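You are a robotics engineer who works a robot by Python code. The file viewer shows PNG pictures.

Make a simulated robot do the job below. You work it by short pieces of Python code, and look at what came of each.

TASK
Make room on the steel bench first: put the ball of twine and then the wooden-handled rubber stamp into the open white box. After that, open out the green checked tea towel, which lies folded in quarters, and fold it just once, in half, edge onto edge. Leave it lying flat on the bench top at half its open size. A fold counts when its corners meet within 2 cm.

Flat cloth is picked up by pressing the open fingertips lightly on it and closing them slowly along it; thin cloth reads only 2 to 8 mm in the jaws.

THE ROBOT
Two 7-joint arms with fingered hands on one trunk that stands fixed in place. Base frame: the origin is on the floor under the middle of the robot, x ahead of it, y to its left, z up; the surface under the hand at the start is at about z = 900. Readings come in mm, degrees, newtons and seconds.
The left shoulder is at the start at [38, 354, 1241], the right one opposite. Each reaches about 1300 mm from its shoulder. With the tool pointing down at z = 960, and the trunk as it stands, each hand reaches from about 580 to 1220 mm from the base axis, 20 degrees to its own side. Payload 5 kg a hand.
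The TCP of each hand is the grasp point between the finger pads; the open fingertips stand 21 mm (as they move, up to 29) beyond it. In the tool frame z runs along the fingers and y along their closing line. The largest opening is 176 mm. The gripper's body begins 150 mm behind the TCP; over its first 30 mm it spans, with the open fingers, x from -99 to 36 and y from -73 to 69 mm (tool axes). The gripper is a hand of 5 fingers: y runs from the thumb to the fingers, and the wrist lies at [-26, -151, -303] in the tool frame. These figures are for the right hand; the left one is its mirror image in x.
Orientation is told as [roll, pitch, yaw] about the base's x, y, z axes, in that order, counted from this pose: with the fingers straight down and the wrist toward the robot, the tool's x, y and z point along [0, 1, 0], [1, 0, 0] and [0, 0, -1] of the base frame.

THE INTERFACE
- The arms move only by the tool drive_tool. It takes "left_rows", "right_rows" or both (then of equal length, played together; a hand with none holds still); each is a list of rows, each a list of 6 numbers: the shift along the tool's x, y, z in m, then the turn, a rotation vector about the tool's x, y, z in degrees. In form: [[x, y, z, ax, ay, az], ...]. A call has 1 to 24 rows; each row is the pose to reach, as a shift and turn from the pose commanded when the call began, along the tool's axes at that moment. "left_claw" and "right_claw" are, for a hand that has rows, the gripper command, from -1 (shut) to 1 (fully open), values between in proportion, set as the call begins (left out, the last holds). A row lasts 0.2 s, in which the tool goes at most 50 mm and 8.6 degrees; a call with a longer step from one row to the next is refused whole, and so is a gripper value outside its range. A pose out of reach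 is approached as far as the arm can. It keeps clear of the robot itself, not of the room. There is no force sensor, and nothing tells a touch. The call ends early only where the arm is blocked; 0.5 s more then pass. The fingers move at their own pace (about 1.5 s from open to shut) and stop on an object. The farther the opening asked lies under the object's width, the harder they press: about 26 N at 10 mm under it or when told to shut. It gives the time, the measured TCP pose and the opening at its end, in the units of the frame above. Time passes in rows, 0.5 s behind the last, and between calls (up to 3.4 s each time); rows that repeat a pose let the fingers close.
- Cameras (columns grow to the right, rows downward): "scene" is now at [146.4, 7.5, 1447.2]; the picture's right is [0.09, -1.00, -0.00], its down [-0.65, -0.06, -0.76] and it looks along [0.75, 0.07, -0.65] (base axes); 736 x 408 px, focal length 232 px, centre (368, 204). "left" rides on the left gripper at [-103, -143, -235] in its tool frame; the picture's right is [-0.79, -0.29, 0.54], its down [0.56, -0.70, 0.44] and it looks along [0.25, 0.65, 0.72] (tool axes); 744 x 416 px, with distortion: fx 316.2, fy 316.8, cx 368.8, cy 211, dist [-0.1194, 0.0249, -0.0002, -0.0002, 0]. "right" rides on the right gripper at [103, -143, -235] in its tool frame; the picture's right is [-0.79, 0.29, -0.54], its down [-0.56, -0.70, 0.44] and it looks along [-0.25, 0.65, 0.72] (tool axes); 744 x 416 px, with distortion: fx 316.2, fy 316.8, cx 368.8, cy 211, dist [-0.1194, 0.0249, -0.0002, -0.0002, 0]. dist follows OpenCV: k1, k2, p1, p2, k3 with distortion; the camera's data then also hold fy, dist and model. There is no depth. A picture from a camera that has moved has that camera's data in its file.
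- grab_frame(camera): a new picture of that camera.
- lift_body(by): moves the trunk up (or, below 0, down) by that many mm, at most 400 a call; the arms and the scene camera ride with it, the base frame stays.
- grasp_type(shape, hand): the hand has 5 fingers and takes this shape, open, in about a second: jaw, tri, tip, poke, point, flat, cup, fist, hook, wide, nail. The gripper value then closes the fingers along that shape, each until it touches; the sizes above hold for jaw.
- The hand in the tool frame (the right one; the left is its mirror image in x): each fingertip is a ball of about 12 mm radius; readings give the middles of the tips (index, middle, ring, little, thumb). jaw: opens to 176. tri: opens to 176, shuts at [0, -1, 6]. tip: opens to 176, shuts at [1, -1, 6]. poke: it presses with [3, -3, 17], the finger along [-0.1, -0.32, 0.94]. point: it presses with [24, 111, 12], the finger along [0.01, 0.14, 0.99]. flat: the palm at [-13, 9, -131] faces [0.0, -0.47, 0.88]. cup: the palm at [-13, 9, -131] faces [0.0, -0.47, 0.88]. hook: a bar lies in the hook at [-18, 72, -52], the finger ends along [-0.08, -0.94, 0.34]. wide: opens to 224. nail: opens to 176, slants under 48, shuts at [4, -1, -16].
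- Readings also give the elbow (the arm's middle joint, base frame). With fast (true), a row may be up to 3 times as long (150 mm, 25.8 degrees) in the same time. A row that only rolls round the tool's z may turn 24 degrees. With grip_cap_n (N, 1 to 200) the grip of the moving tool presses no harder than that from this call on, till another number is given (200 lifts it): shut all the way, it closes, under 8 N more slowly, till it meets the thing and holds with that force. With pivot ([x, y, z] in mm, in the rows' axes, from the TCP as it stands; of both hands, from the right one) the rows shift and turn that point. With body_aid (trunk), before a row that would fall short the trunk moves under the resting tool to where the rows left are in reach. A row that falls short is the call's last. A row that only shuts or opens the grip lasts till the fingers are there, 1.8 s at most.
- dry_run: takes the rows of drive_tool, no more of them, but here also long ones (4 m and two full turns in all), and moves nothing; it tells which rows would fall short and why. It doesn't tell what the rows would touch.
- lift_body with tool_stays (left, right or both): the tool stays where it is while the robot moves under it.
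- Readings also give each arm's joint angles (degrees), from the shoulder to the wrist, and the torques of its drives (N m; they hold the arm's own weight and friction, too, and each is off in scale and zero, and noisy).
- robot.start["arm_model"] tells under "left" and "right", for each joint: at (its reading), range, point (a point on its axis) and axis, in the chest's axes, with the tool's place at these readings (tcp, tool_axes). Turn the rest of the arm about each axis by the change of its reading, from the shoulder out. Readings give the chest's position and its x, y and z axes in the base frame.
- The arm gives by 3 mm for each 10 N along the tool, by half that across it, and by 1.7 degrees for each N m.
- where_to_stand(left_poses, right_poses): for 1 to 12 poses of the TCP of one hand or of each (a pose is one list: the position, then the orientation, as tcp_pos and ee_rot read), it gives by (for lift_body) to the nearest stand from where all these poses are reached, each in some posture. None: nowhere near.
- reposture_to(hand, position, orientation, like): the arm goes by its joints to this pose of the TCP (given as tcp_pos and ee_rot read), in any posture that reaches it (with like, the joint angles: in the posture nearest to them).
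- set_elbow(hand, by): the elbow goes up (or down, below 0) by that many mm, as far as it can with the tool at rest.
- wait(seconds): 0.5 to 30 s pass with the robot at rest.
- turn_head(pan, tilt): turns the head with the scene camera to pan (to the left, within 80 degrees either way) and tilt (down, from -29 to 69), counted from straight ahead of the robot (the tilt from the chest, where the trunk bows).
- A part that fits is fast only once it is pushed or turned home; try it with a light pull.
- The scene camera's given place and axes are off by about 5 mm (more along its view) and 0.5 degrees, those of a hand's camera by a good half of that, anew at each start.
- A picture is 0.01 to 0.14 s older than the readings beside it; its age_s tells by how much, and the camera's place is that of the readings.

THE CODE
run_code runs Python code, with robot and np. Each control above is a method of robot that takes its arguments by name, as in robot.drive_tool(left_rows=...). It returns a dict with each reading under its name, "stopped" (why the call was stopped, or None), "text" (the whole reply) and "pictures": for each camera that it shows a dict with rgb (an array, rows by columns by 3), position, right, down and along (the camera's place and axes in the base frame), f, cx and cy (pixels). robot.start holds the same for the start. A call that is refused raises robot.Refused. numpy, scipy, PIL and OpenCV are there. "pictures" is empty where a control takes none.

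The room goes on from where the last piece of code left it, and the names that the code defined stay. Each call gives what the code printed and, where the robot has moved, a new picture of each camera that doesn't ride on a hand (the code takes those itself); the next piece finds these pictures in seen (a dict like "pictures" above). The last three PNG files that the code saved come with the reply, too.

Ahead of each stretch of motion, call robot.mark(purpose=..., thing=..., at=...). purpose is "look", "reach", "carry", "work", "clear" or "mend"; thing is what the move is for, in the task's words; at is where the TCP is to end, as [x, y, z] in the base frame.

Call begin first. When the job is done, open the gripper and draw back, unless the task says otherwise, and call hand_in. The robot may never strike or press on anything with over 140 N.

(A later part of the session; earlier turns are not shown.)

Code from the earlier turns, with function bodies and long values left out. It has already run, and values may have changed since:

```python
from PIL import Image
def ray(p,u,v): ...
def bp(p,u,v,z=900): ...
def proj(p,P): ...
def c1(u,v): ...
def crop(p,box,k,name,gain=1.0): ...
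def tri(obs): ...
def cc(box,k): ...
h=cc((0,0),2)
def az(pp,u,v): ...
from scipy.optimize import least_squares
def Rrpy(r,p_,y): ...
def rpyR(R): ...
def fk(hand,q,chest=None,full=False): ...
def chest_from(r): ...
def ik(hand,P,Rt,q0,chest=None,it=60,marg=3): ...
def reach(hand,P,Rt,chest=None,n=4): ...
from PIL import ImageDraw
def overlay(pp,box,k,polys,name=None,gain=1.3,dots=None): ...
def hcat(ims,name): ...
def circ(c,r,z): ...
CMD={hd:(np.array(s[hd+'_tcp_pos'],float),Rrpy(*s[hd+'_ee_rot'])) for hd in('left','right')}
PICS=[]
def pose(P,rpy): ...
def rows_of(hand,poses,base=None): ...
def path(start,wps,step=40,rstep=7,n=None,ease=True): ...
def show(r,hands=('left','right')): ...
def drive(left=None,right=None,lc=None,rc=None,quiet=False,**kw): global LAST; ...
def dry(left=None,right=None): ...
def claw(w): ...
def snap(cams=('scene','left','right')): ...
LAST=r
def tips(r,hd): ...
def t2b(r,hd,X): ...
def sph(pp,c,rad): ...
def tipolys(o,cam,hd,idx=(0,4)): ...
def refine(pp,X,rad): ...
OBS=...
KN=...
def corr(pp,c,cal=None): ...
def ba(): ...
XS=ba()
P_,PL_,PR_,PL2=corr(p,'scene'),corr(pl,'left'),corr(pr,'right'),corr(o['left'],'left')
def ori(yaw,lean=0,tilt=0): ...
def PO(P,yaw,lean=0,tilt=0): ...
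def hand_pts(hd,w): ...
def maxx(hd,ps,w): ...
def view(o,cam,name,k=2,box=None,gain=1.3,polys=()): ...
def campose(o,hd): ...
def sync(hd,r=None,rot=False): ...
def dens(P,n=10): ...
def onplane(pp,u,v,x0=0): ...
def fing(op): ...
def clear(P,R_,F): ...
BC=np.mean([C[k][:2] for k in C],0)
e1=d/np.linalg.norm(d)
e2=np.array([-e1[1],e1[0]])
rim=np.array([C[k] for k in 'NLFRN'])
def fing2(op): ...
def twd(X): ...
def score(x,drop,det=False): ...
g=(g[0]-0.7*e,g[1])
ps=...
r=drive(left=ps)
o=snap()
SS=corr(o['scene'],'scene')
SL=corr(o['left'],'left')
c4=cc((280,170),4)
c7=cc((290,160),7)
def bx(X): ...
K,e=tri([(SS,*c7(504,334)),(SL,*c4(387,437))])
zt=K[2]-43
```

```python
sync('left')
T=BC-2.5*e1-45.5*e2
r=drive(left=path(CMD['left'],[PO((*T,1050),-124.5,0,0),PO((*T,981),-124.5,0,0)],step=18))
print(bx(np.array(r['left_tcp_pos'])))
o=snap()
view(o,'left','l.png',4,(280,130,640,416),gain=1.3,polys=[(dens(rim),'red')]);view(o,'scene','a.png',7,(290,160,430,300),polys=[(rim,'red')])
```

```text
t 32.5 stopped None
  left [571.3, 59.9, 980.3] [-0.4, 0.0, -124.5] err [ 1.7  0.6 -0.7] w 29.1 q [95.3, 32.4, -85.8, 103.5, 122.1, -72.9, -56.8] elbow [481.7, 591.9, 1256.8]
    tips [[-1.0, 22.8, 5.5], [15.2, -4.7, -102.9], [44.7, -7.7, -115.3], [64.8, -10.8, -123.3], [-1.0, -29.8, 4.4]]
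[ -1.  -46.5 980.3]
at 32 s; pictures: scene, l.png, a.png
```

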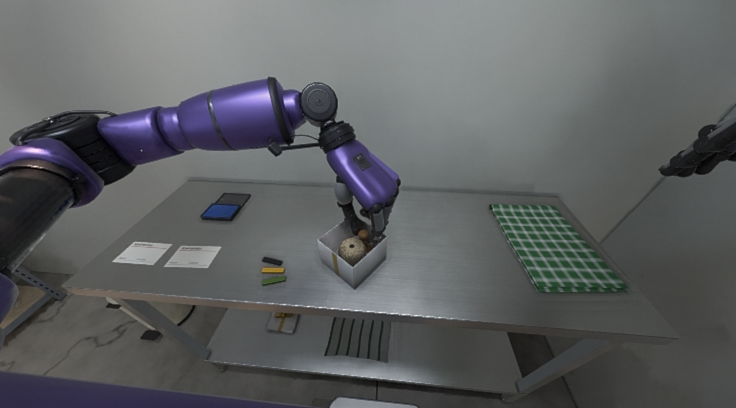

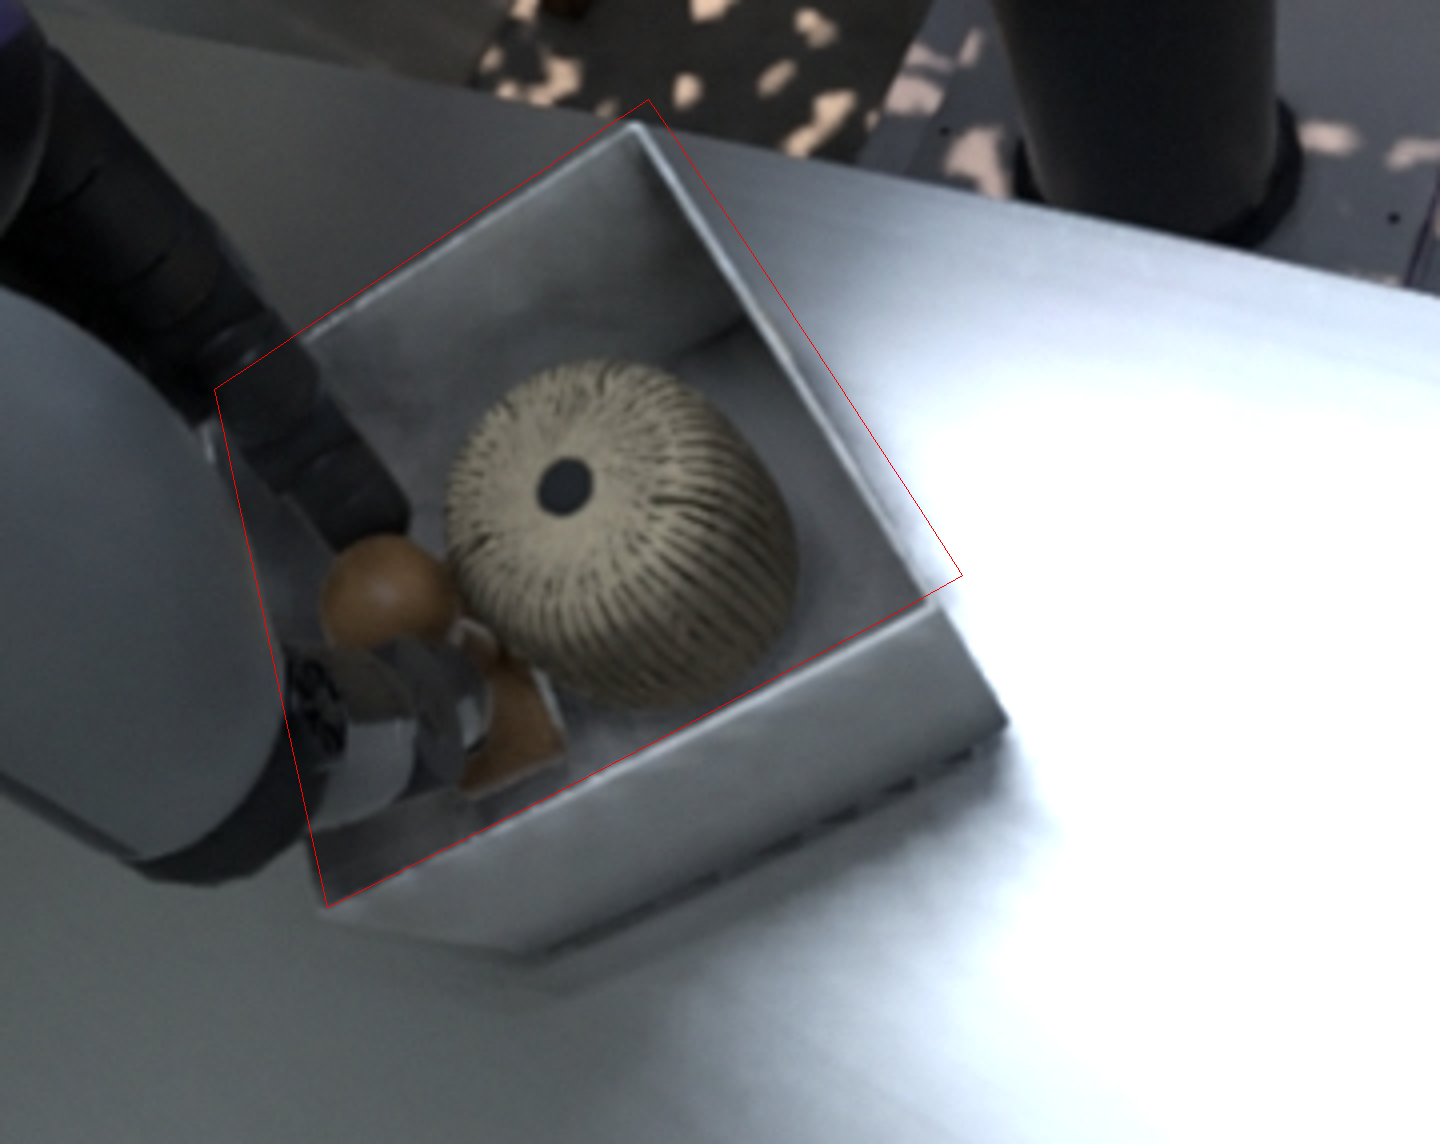

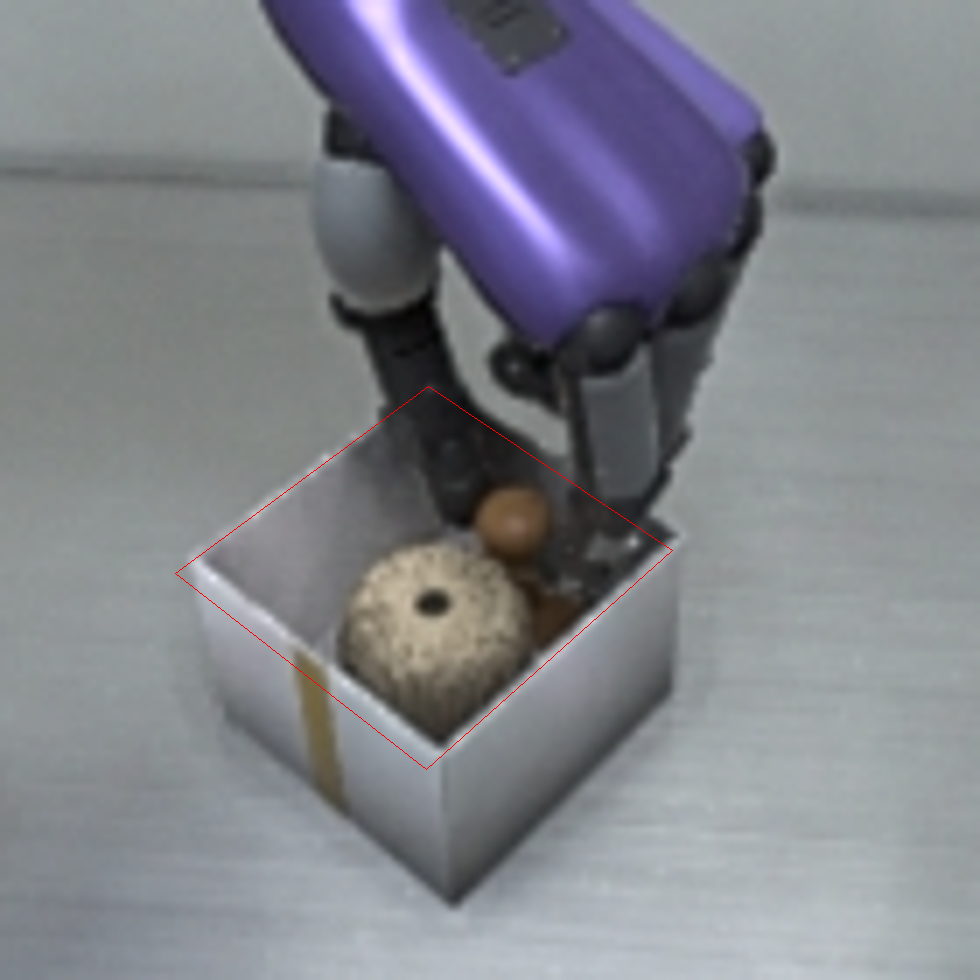

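```python
robot.mark(purpose='clear',thing='rubber stamp',at=[570,59,1075])
P0,Rg=CMD['left']
ps=[(P0+[0,0,dz],Rg) for dz in(-3,-3,-3,6,24,52,80,95)]
r=drive(left=ps,lc=claw(38))
o=snap()
view(o,'left','l.png',4,(280,130,640,416),gain=1.3,polys=[(dens(rim),'red')]);view(o,'scene','a.png',7,(290,160,430,300),polys=[(rim,'red')])
```

```text
t 34.6 stopped None
  left [571.9, 60.9, 1075.9] [-0.2, -0.1, -124.5] err [ 2.3  1.6 -0.1] w 41.8 q [100.7, 31.7, -81.9, 101.5, 127.2, -77.8, -54.4] elbow [477.5, 585.4, 1302.8]
    tips [[-0.9, 31.9, 7.5], [14.7, -6.0, -82.8], [43.3, -13.0, -96.6], [64.5, -15.3, -107.7], [-0.2, -32.7, 6.4]]
at 35 s; pictures: scene, l.png, a.png
```

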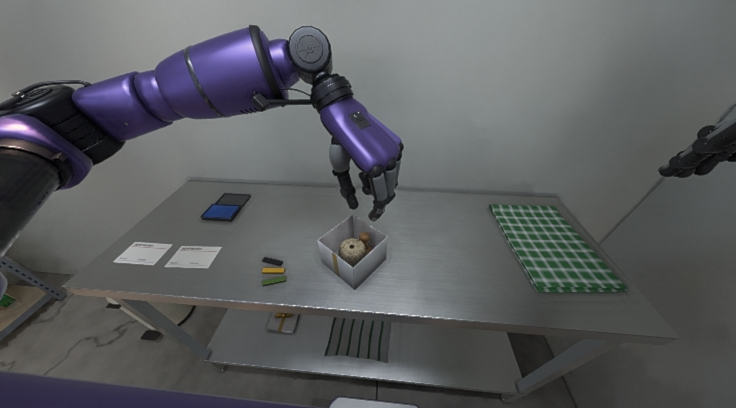

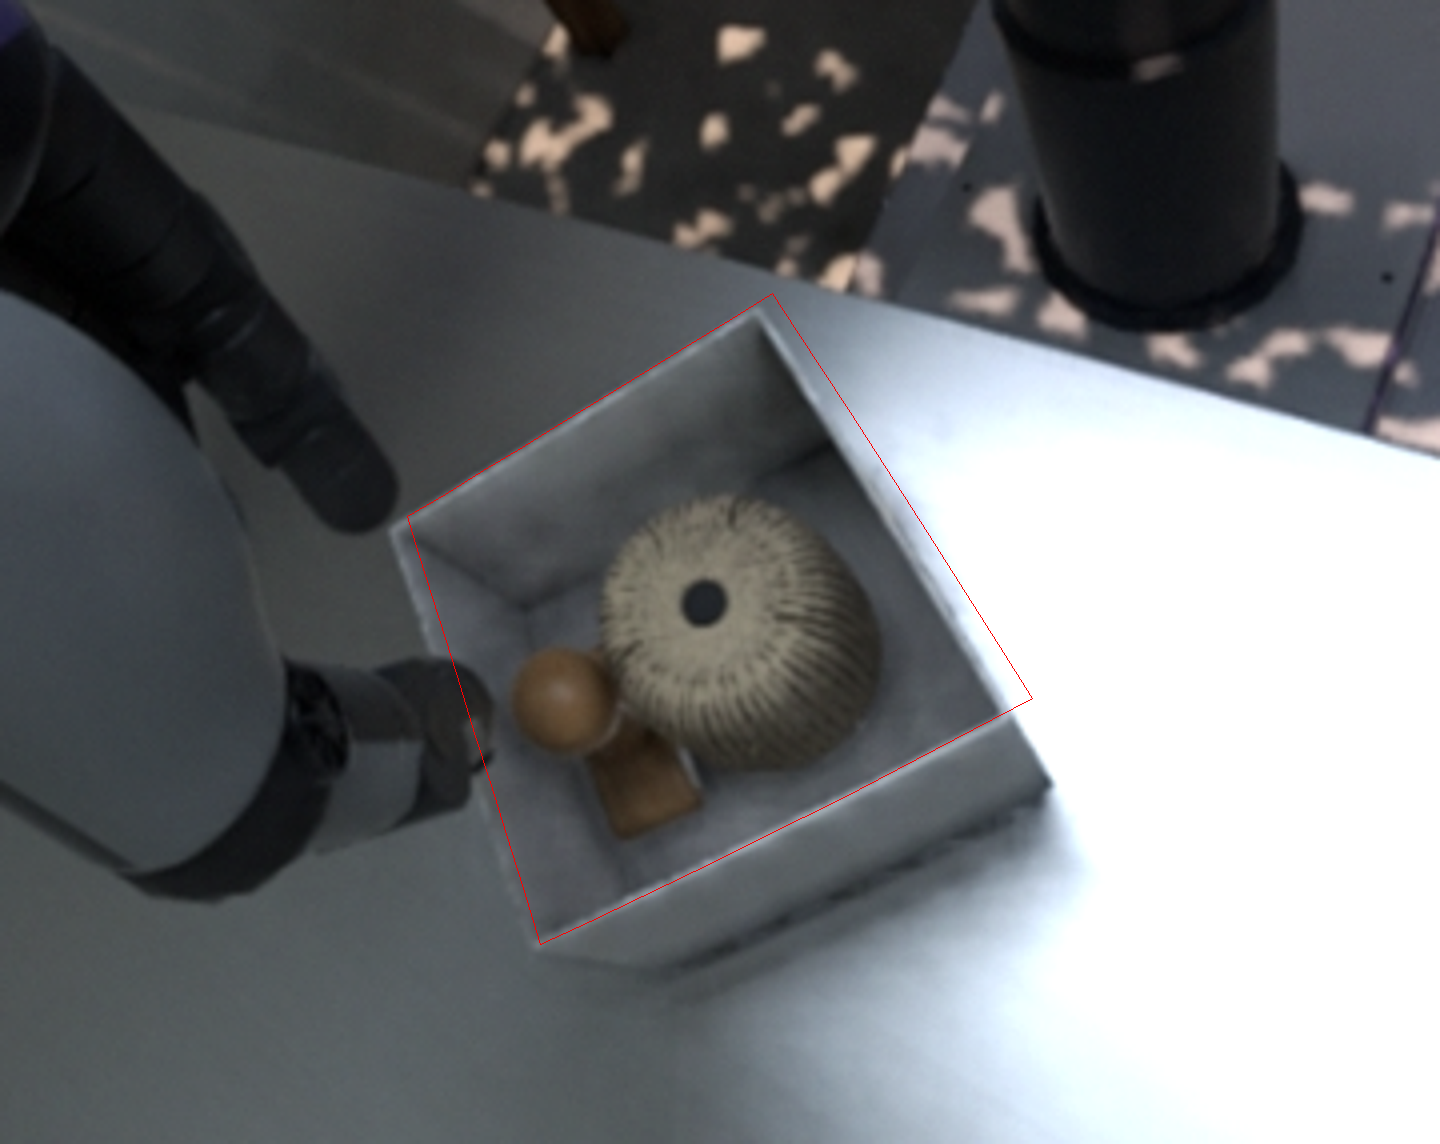

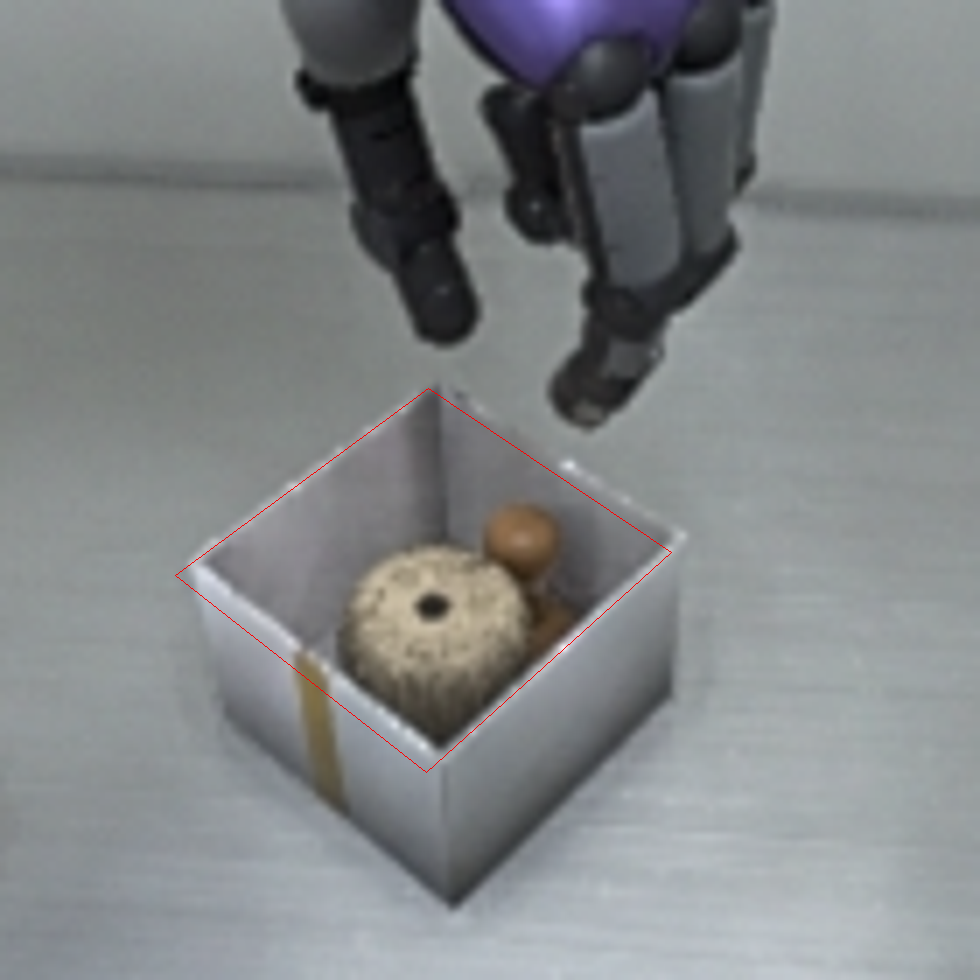

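```python
view(PICS[5],'left','a.png',8,(430,0,600,130),gain=1.5)
view(PICS[11],'left','b.png',12,(190,295,310,400),gain=2.0)
view(PICS[4],'left','c.png',6,(370,0,570,220),gain=1.8)
```

```text
at 35 s; pictures: a.png, b.png, c.png
```

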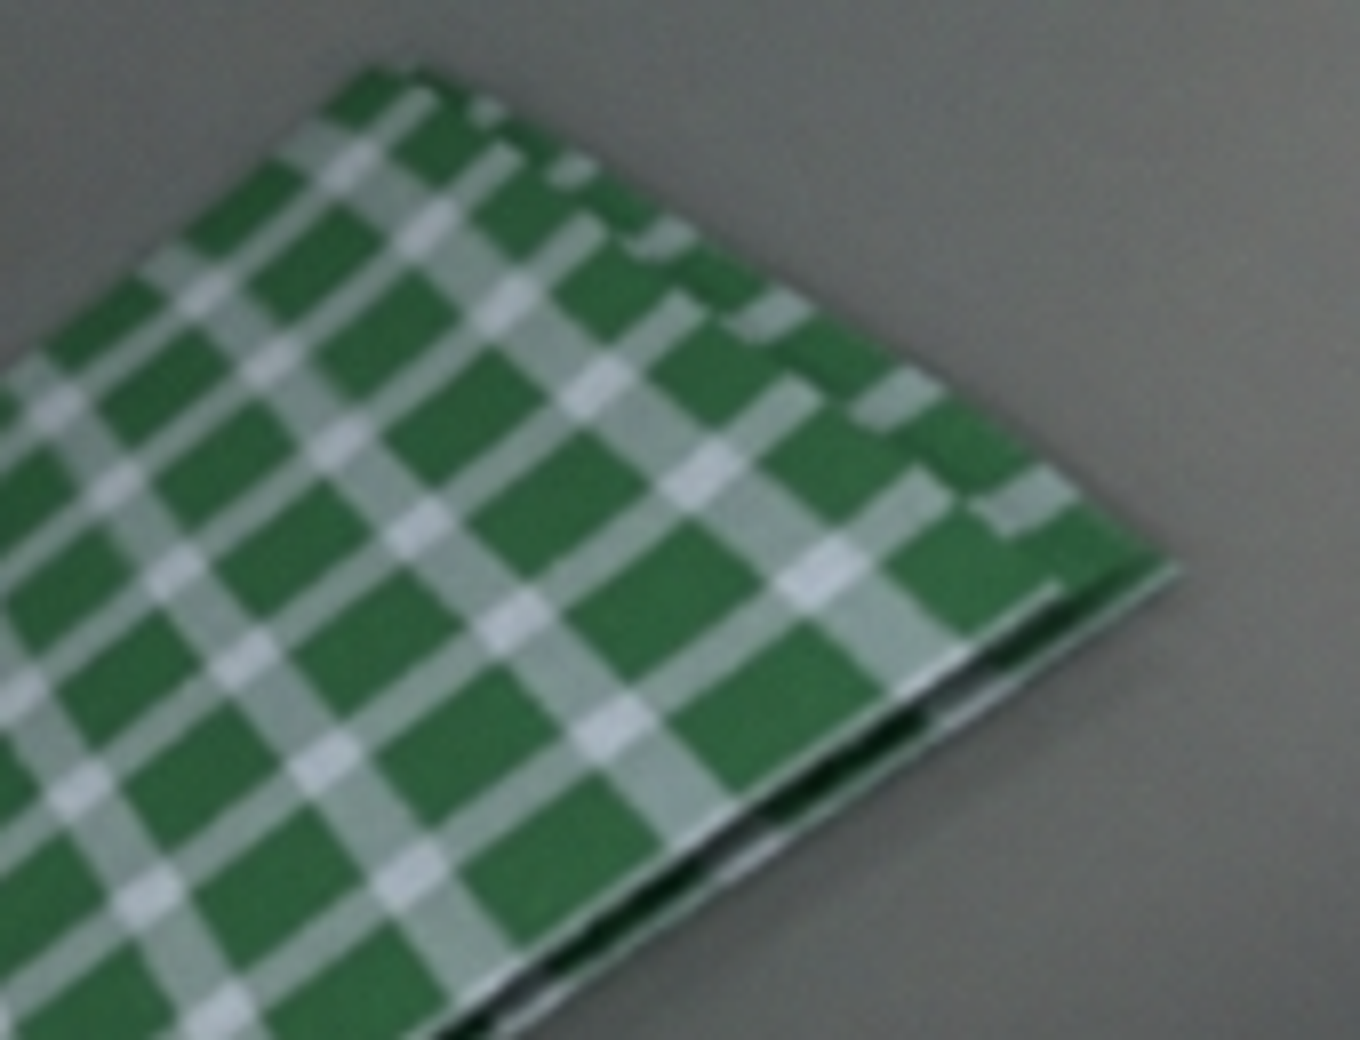

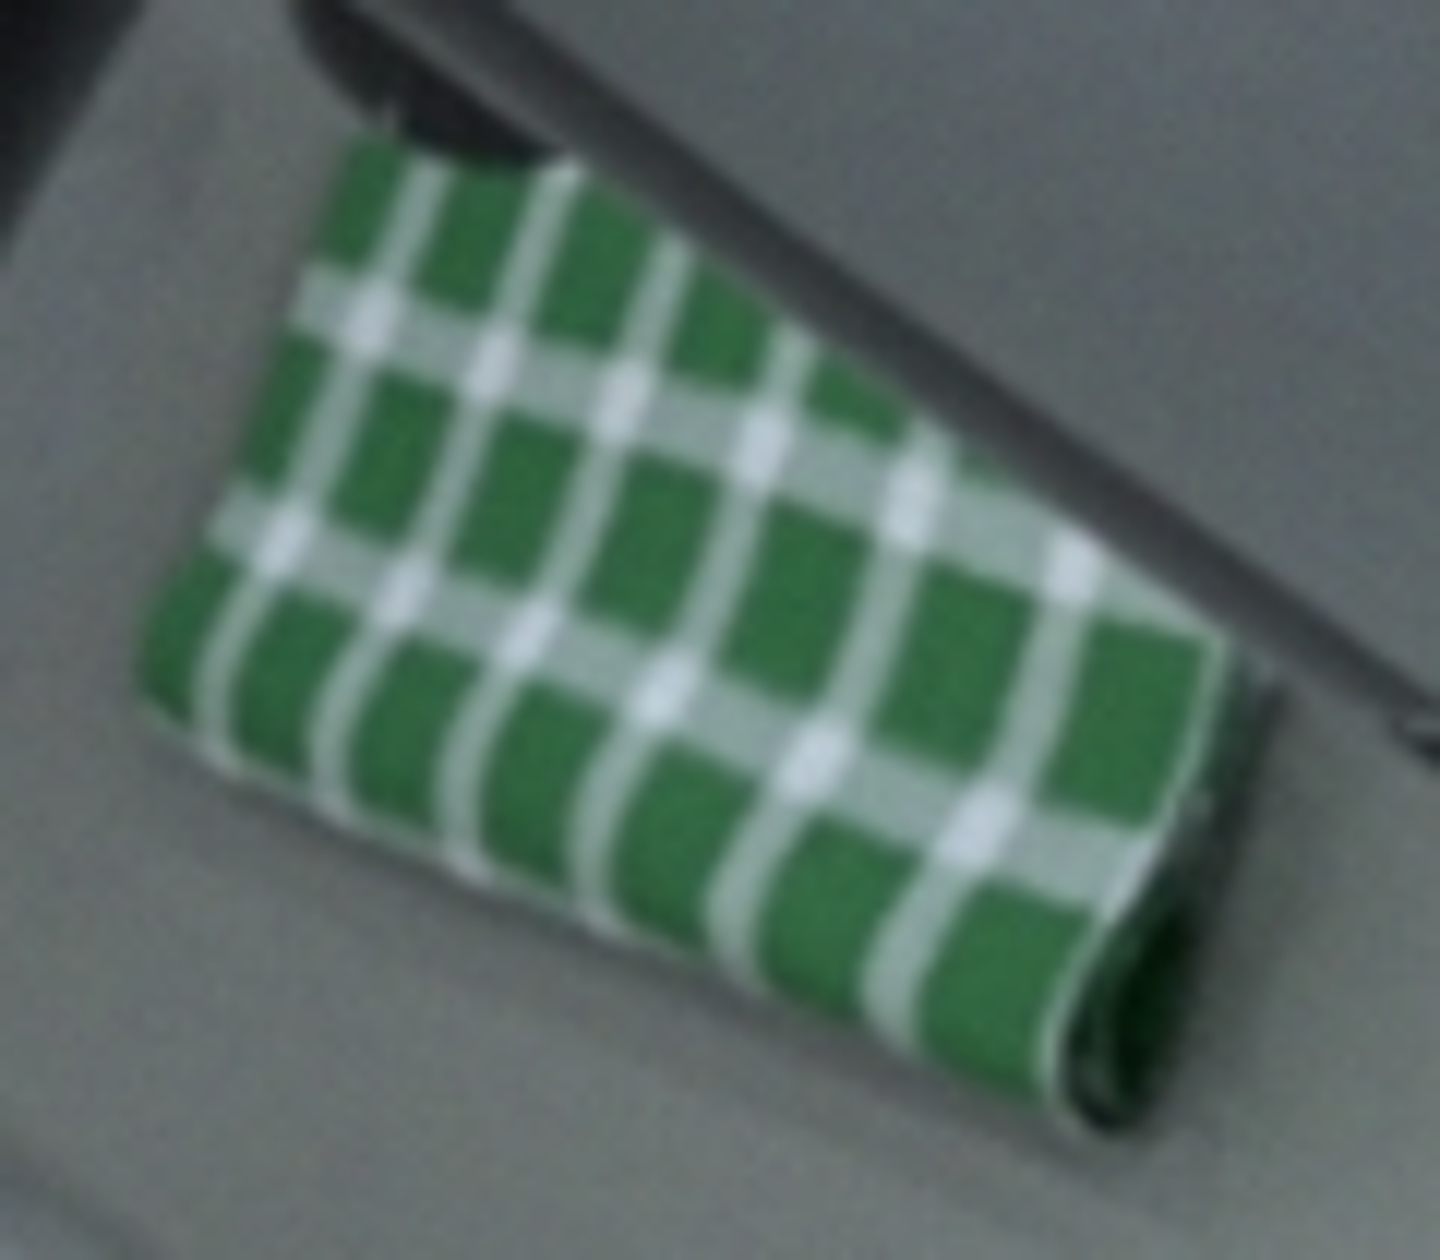

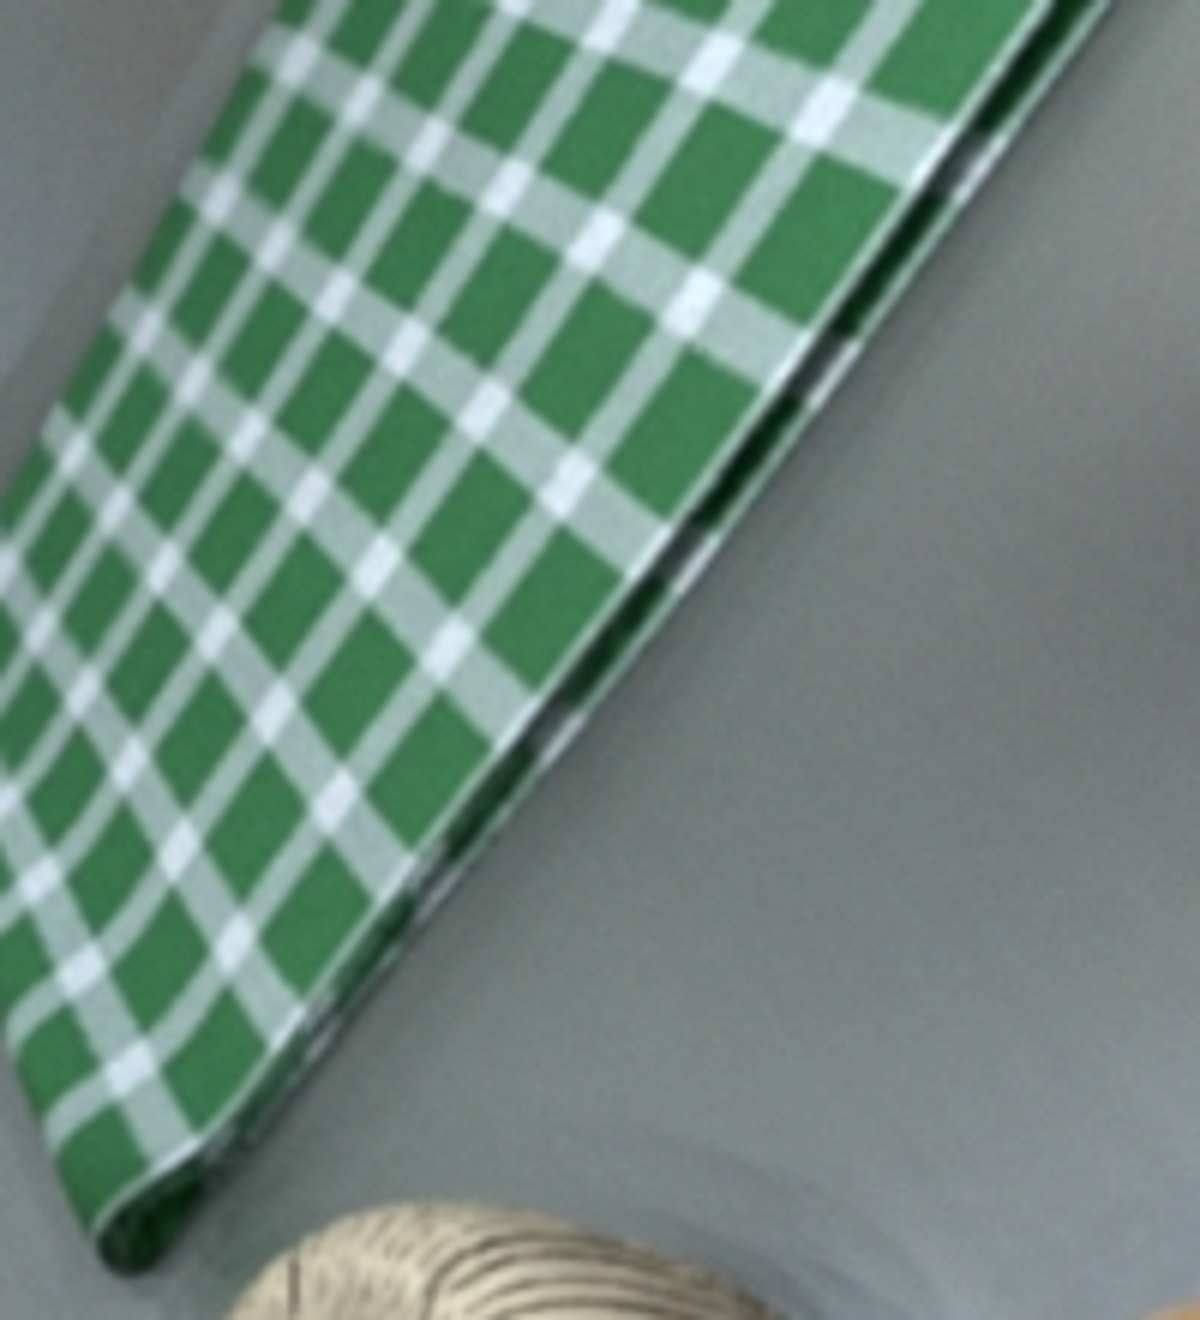

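```python
sync('left');sync('right')
def dq(hand,ps):
    r=robot.dry_run(**{hand+'_rows':rows_of(hand,ps)});return r['text'].split('\n')[0][:260]
for y,l in[(-20,15),(-30,15),(-45,0),(-45,10),(-60,0),(-75,0),(-90,0)]:
    print('L',y,l,dq('left',[PO((560,-200,1060),(y-124)/2,0),PO((520,-415,1000),y,-l),PO((520,-415,925),y,-l)]))
for y,l in[(-45,0),(-20,0),(0,0),(20,0),(45,0),(90,0)]:
    print('R',y,l,dq('right',[PO((520,-415,1000),y,l),PO((520,-415,925),y,l)]))
print(robot.dry_run(right_rows=rows_of('right',[PO((520,-415,925),-45,0)]))['text'])
```

```text
L -20 15 every row is in reach
L -30 15 every row is in reach
L -45 0 every row is in reach
L -45 10 every row is in reach
L -60 0 every row is in reach
L -75 0 every row is in reach
L -90 0 every row is in reach
R -45 0 right hand would fall short: row 1, 2 (row 1: joint 4 at its end (1 is at the shoulder); short by 109.0 mm and 19.0 degrees; the last pose is in reach with the trunk moved by 100.0 mm; with body_aid the robot looks for a place from which the rows are in reach)
R -20 0 right hand would fall short: row 1, 2 (row 1: joint 4 at its end (1 is at the shoulder); short by 98.0 mm and 8.0 degrees; the last pose is in reach with the trunk moved by 150.0 mm; with body_aid the robot looks for a place from which the rows are in reach)
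R 0 0 right hand would fall short: row 1, 2 (row 1: joint 4 at its end (1 is at the shoulder); short by 67.0 mm and 0.0 degrees; the last pose is in reach with the trunk moved by 100.0 mm; with body_aid the robot looks for a place from which the rows are in reach)
R 20 0 every row is in reach
R 45 0 every row is in reach
R 90 0 every row is in reach
right hand would fall short: row 1 (row 1: joint 4 at its end (1 is at the shoulder); short by 173.0 mm and 24.0 degrees; the last pose is in reach with the trunk moved by 100.0 mm; with body_aid the robot looks for a place from which the rows are in reach)
right fingertips at the last pose, as now bent (base frame): [[597.0, -478.0, 920.0], [575.0, -500.0, 919.0], [555.0, -521.0, 926.0], [534.0, -538.0, 958.0], [447.0, -344.0, 922.0]]
at 35 s; pictures: scene
```

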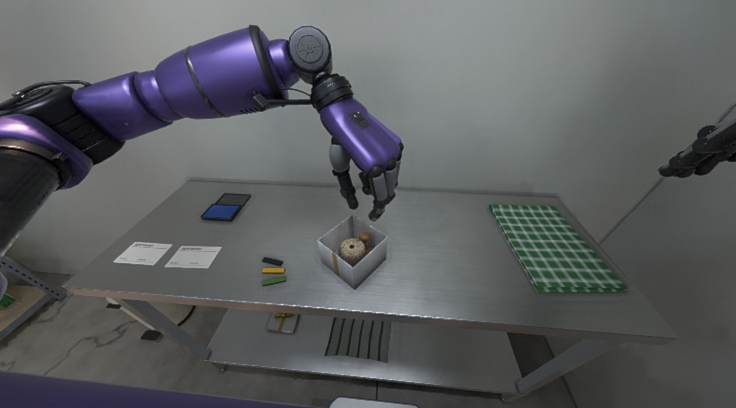

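```python
V5=corr(PICS[5]['left'],'left');c8=cc((430,0),8);c10=cc((150,255),10)
print('Q4 corner',tri([(V5,*c8(1062,588)),(PR_,*c10(148,182))]),bp(V5,*c8(1062,588),z=909.5),bp(PR_,*c10(148,182),z=909.5))
print('Q1 corner',tri([(V5,*c8(1186,568)),(PR_,*c10(62,255))]))
print('g80',tri([(V5,*c8(822,570)),(PR_,*c10(392,173))]),XS['g',8,0])
for y,l in[(0,20),(-5,18),(-10,15),(-15,15),(-20,10)]:
    ps=[PO((560,-200,1060),(y-124)/2,0),PO((545,-411,1000),y,-l),PO((545,-411,925),y,-l)]
    q=LAST['left_joint angles']
    for P,R_ in path(CMD['left'],ps): q,e,pts=ik('left',P,R_,q,marg=0.5)
    print('L',y,l,dq('left',ps),q,round(e,3),pts[5])
print(ori(0,-15)[:,2])
```

```text
Q4 corner (array([ 494.5, -394.2,  907.2]), [1.9, 1.9]) [ 493.7 -390.6  909.5] [ 495.7 -395.4  909.5]
Q1 corner (array([ 480.4, -390.3,  902.1]), [1.8, 1.8])
g80 (array([ 514.4, -422.4,  908.1]), [1.8, 1.8]) [ 515.8 -422.1  909.8]
L 0 20 every row is in reach [ 115.9  -22.5 -108.6   91.9   64.8  -65.6  133.4] 0.001 [ 394.  -282.7 1200.5]
L -5 18 every row is in reach [ 117.9  -22.4 -109.9   91.5   67.   -61.2  128. ] 0.001 [ 405.  -279.7 1204.8]
L -10 15 every row is in reach [ 118.6  -22.5 -110.2   90.2   69.3  -58.9  120.6] 0.001 [ 414.4 -282.6 1210.6]
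L -15 15 every row is in reach [ 117.9  -20.9 -110.3   90.9   68.3  -55.7  116.1] 0.001 [ 426.1 -271.7 1210.6]
L -20 10 every row is in reach [ 119.6  -22.5 -110.8   88.3   72.7  -54.7  107. ] 0.001 [ 430.2 -285.6 1218.6]
[ 0.  -0.3 -1. ]
at 35 s; pictures: scene
```

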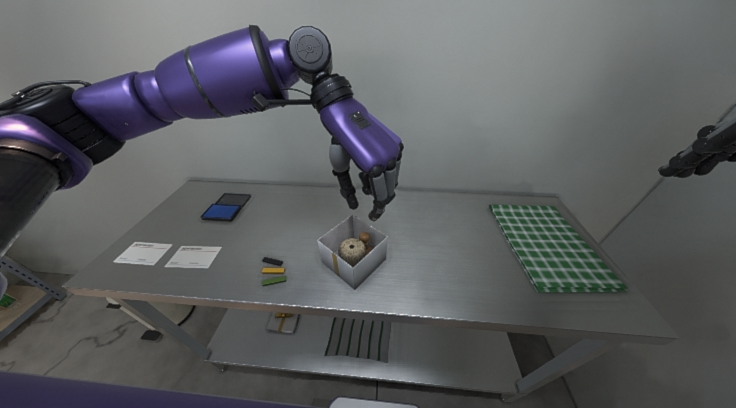

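```python
def PM(mid,yaw,lean=0,tilt=1.5):
    R_=ori(yaw,lean,tilt);return (np.array(mid,float)-R_@np.array([0,-0.5,6.2]),R_)
robot.mark(purpose='reach',thing='tea towel, top corner',at=[546,-410,928])
ps=path(CMD['left'],[PO((565,-130,1085),-85,-5),PO((548,-350,1020),-28,-15,1),PM((546,-411,942),-9,-17)],step=36,rstep=6.5)
print(len(ps),dq('left',ps[:24]))
r=drive(left=ps,lc=claw(56))
o=snap()
print(tips(r,'left')[[0,4]],campose(o,'left'))
view(o,'left','l.png',4,(250,150,560,400),gain=1.4,polys=tipolys(o,'left','left'));view(o,'right','r.png',2,polys=tipolys(o,'right','left'))
```

```text
20 every row is in reach
t 39.1 stopped None
  left [542.4, -410.7, 950.9] [-16.8, -1.4, -9.1] err [-4.2 -1.4  3. ] w 57.4 q [100.3, -17.2, -95.1, 92.4, 53.1, -78.0, 112.6] elbow [502.5, 172.7, 1287.9]
    tips [[-0.3, 40.6, 7.8], [15.7, -7.0, -82.1], [43.3, -13.0, -96.6], [64.5, -15.3, -107.7], [1.3, -42.5, 4.9]]
[[ 582.3 -419.7  944.5]
 [ 500.5 -404.2  944.8]] [ 543.2 -409.9  950.2]
at 39 s; pictures: scene, l.png, r.png
```

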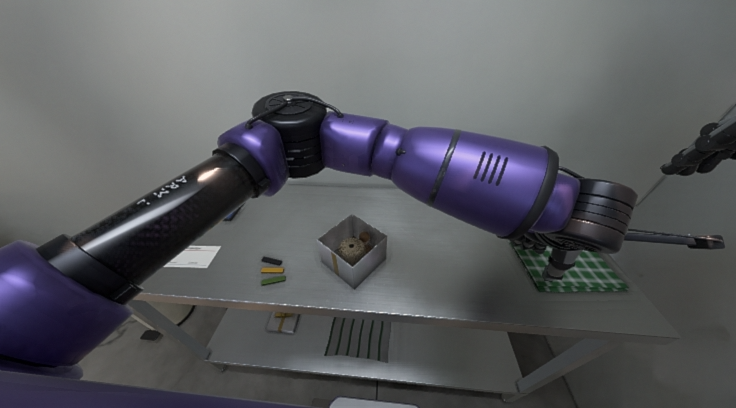

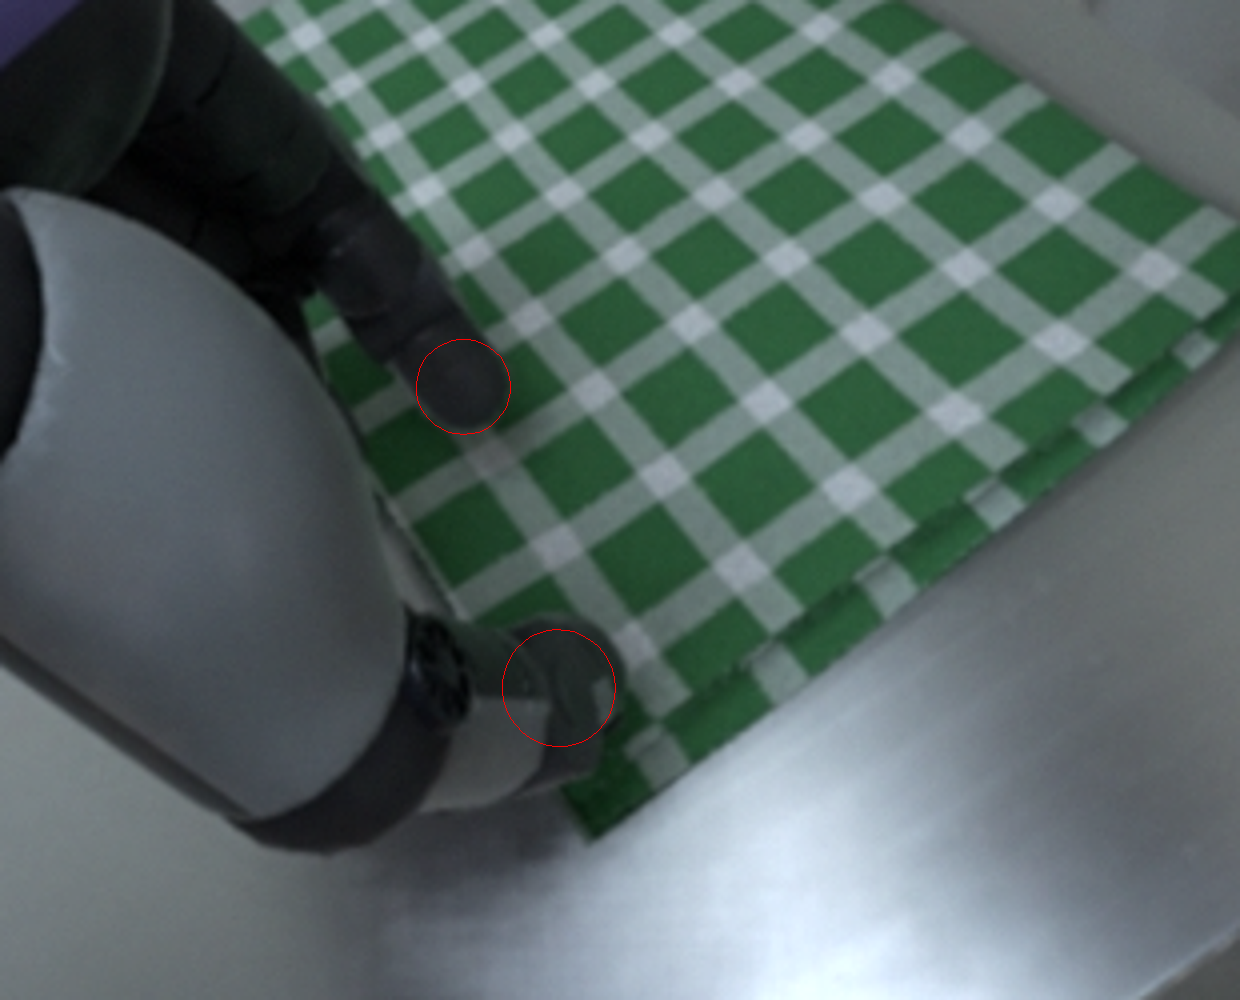

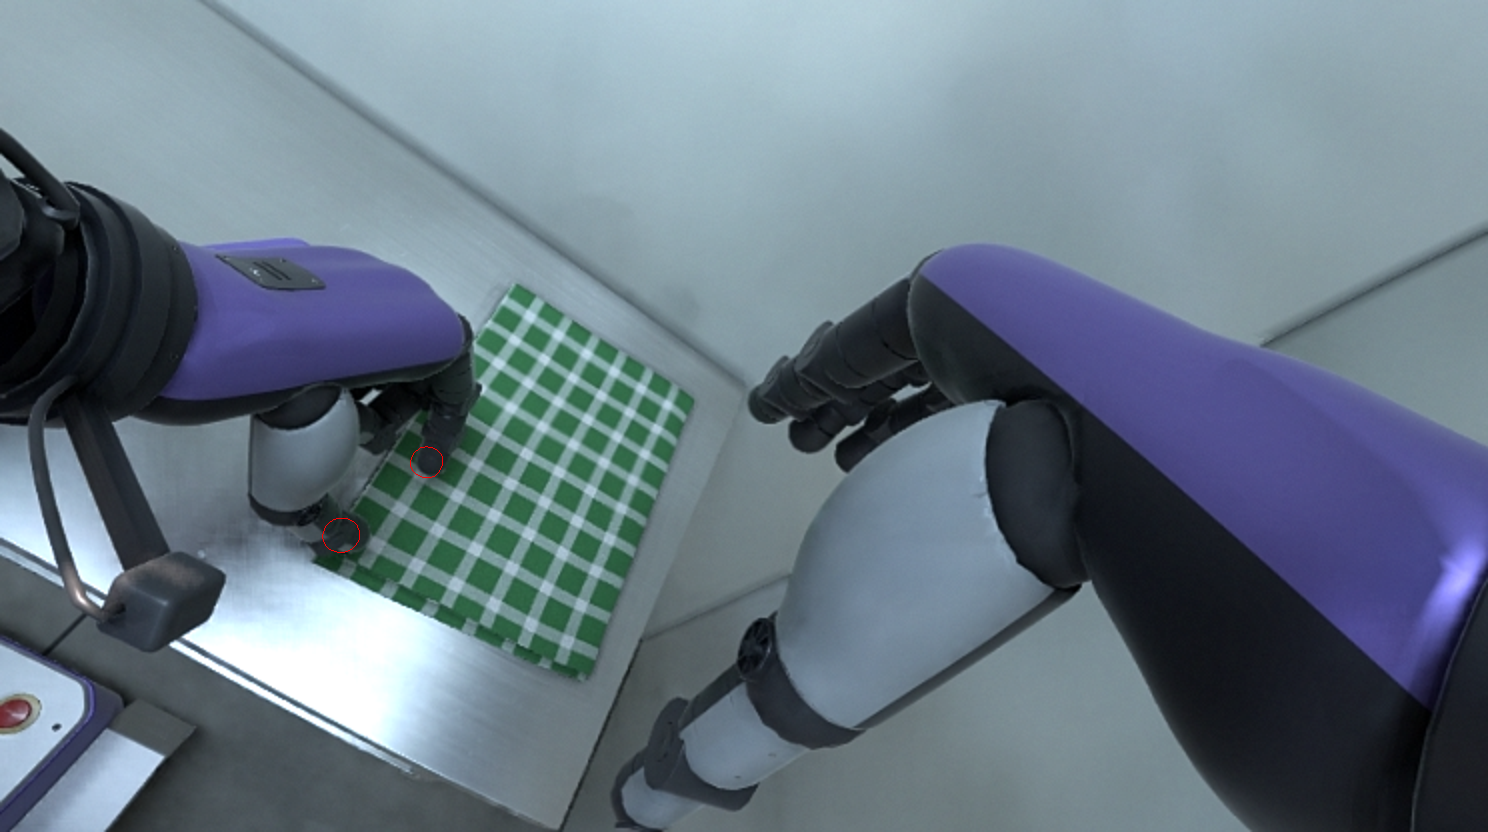

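```python
def add_grid(cam,pp,rad,skip=lambda i,j:False,tol=3.5):
    pc=corr(pp,cam);n=0;im=Image.fromarray(pp['rgb']).resize((744*2,416*2),Image.BICUBIC);d=ImageDraw.Draw(im)
    for i in range(9):
        for j in range(6):
            if skip(i,j): continue
            X=XS['g',i,j];uv=refine(pc,X,rad)
            if uv is None or np.linalg.norm(proj(pc,X)[0]-uv)>tol: continue
            px=pp['rgb'][int(round(uv[1])),int(round(uv[0]))]
            if px.min()<90: continue
            OBS.append((cam,pp,('g',i,j),uv));n+=1;x,y=(np.array(uv)+.5)*2-.5;d.ellipse([x-3,y-3,x+3,y+3],outline='red')
    return n,im
n1,i1=add_grid('left',o['left'],5,lambda i,j:j==0 and i!=7)
n2,i2=add_grid('left',PICS[5]['left'],3,lambda i,j:i==0 or j>3)
n3,i3=add_grid('left',PICS[4]['left'],3,lambda i,j:j>3)
print(n1,n2,n3);hcat([i1.crop((550,200,1150,750)),i2.crop((630,0,1170,450)),i3.crop((680,0,1130,450))],'a.png')
KN.append(('right',o['right'],tips(o['r'],'left')[0],h(428,462),1.0))
XS=ba();print(np.array([[XS['g',i,j][2] for j in range(6)] for i in range(9)]));print(XS['g',0,0],XS['g',8,0],XS['g',8,5],XS['g',0,5])
# plane height seen from this very view
pc=corr(o['left'],'left');ob=[(k,uv) for c,pp,k,uv in OBS if pp is o['left']]
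def f(x): return np.concatenate([proj(pc,XS[k]+x)[0]-uv for k,uv in ob])
print('shift in this view',least_squares(f,[0,0,0]).x)
```

```text
45 31 18
rms 0.666306372631222 ztop 906.8605283226632 +- 1.8354433769106095
scene [-1.92, -0.7, -5.67, 0.52, -0.06, 0.21]
left [0.23, 2.15, -2.71, 0.21, 0.09, -0.34]
right [-1.33, 0.37, 2.49, 0.22, -0.28, -0.06]
[[911.3 910.9 910.8 910.3 909.2 911.2]
 [907.1 906.8 906.9 907.  907.6 908.4]
 [907.1 906.5 906.8 906.8 906.9 907.4]
 [906.7 906.9 907.1 906.9 906.8 907.8]
 [906.8 908.8 906.7 906.7 906.9 908.2]
 [906.9 906.4 906.4 906.6 906.8 908.6]
 [906.6 906.3 906.5 906.8 906.9 907.7]
 [906.5 906.2 906.6 906.7 906.9 906.3]
 [907.3 907.1 907.4 907.7 907.2 908.1]]
[ 786.6 -402.   911.3] [ 514.7 -421.   907.3] [ 523.8 -590.6  908.1] [ 793.1 -570.8  911.2]
shift in this view [0.3 0.4 1.4]
at 39 s; pictures: a.png
```

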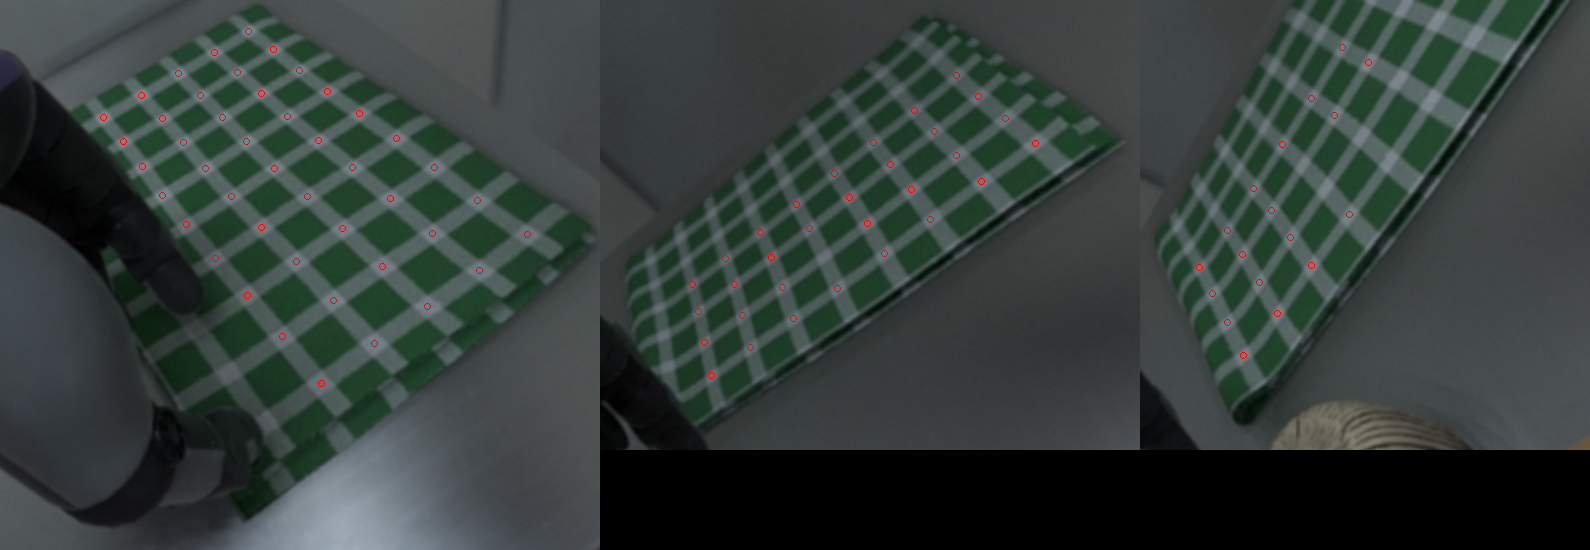

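```python
CMD['left']=(np.array([543.,-410.2,950.3]),CMD['left'][1])
o_pre=o
g=PM((547,-411.5,922),-9,-17,1.0)
r=drive(left=path(CMD['left'],[g],n=4))
o=snap()
print(tips(r,'left')[[0,4]],campose(o,'left'),r['left_joint torques'],o_pre['r']['left_joint torques'])
view(o,'left','l.png',7,(300,190,480,370),gain=1.7);view(o,'right','r.png',9,(140,200,260,310),gain=1.6)
```

```text
t 40.5 stopped None
  left [549.1, -409.4, 925.5] [-16.9, -0.8, -9.3] err [ 1.4  0.4 -2.4] w 54.9 q [92.5, -16.6, -92.0, 91.5, 47.3, -81.4, 108.1] elbow [505.1, 175.5, 1222.7]
    tips [[-0.3, 40.6, 7.8], [15.7, -7.0, -82.1], [43.3, -13.0, -96.6], [64.5, -15.3, -107.7], [-0.1, -42.0, 5.5]]
[[ 588.9 -418.5  918.7]
 [ 507.5 -404.3  919.7]] [ 549.9 -409.1  925.7] [33.76, 0.81, 35.31, 3.26, -4.19, 0.75, 0.31] [33.0, 6.36, 32.38, 0.41, -3.62, 0.57, 0.95]
at 41 s; pictures: scene, l.png, r.png
```

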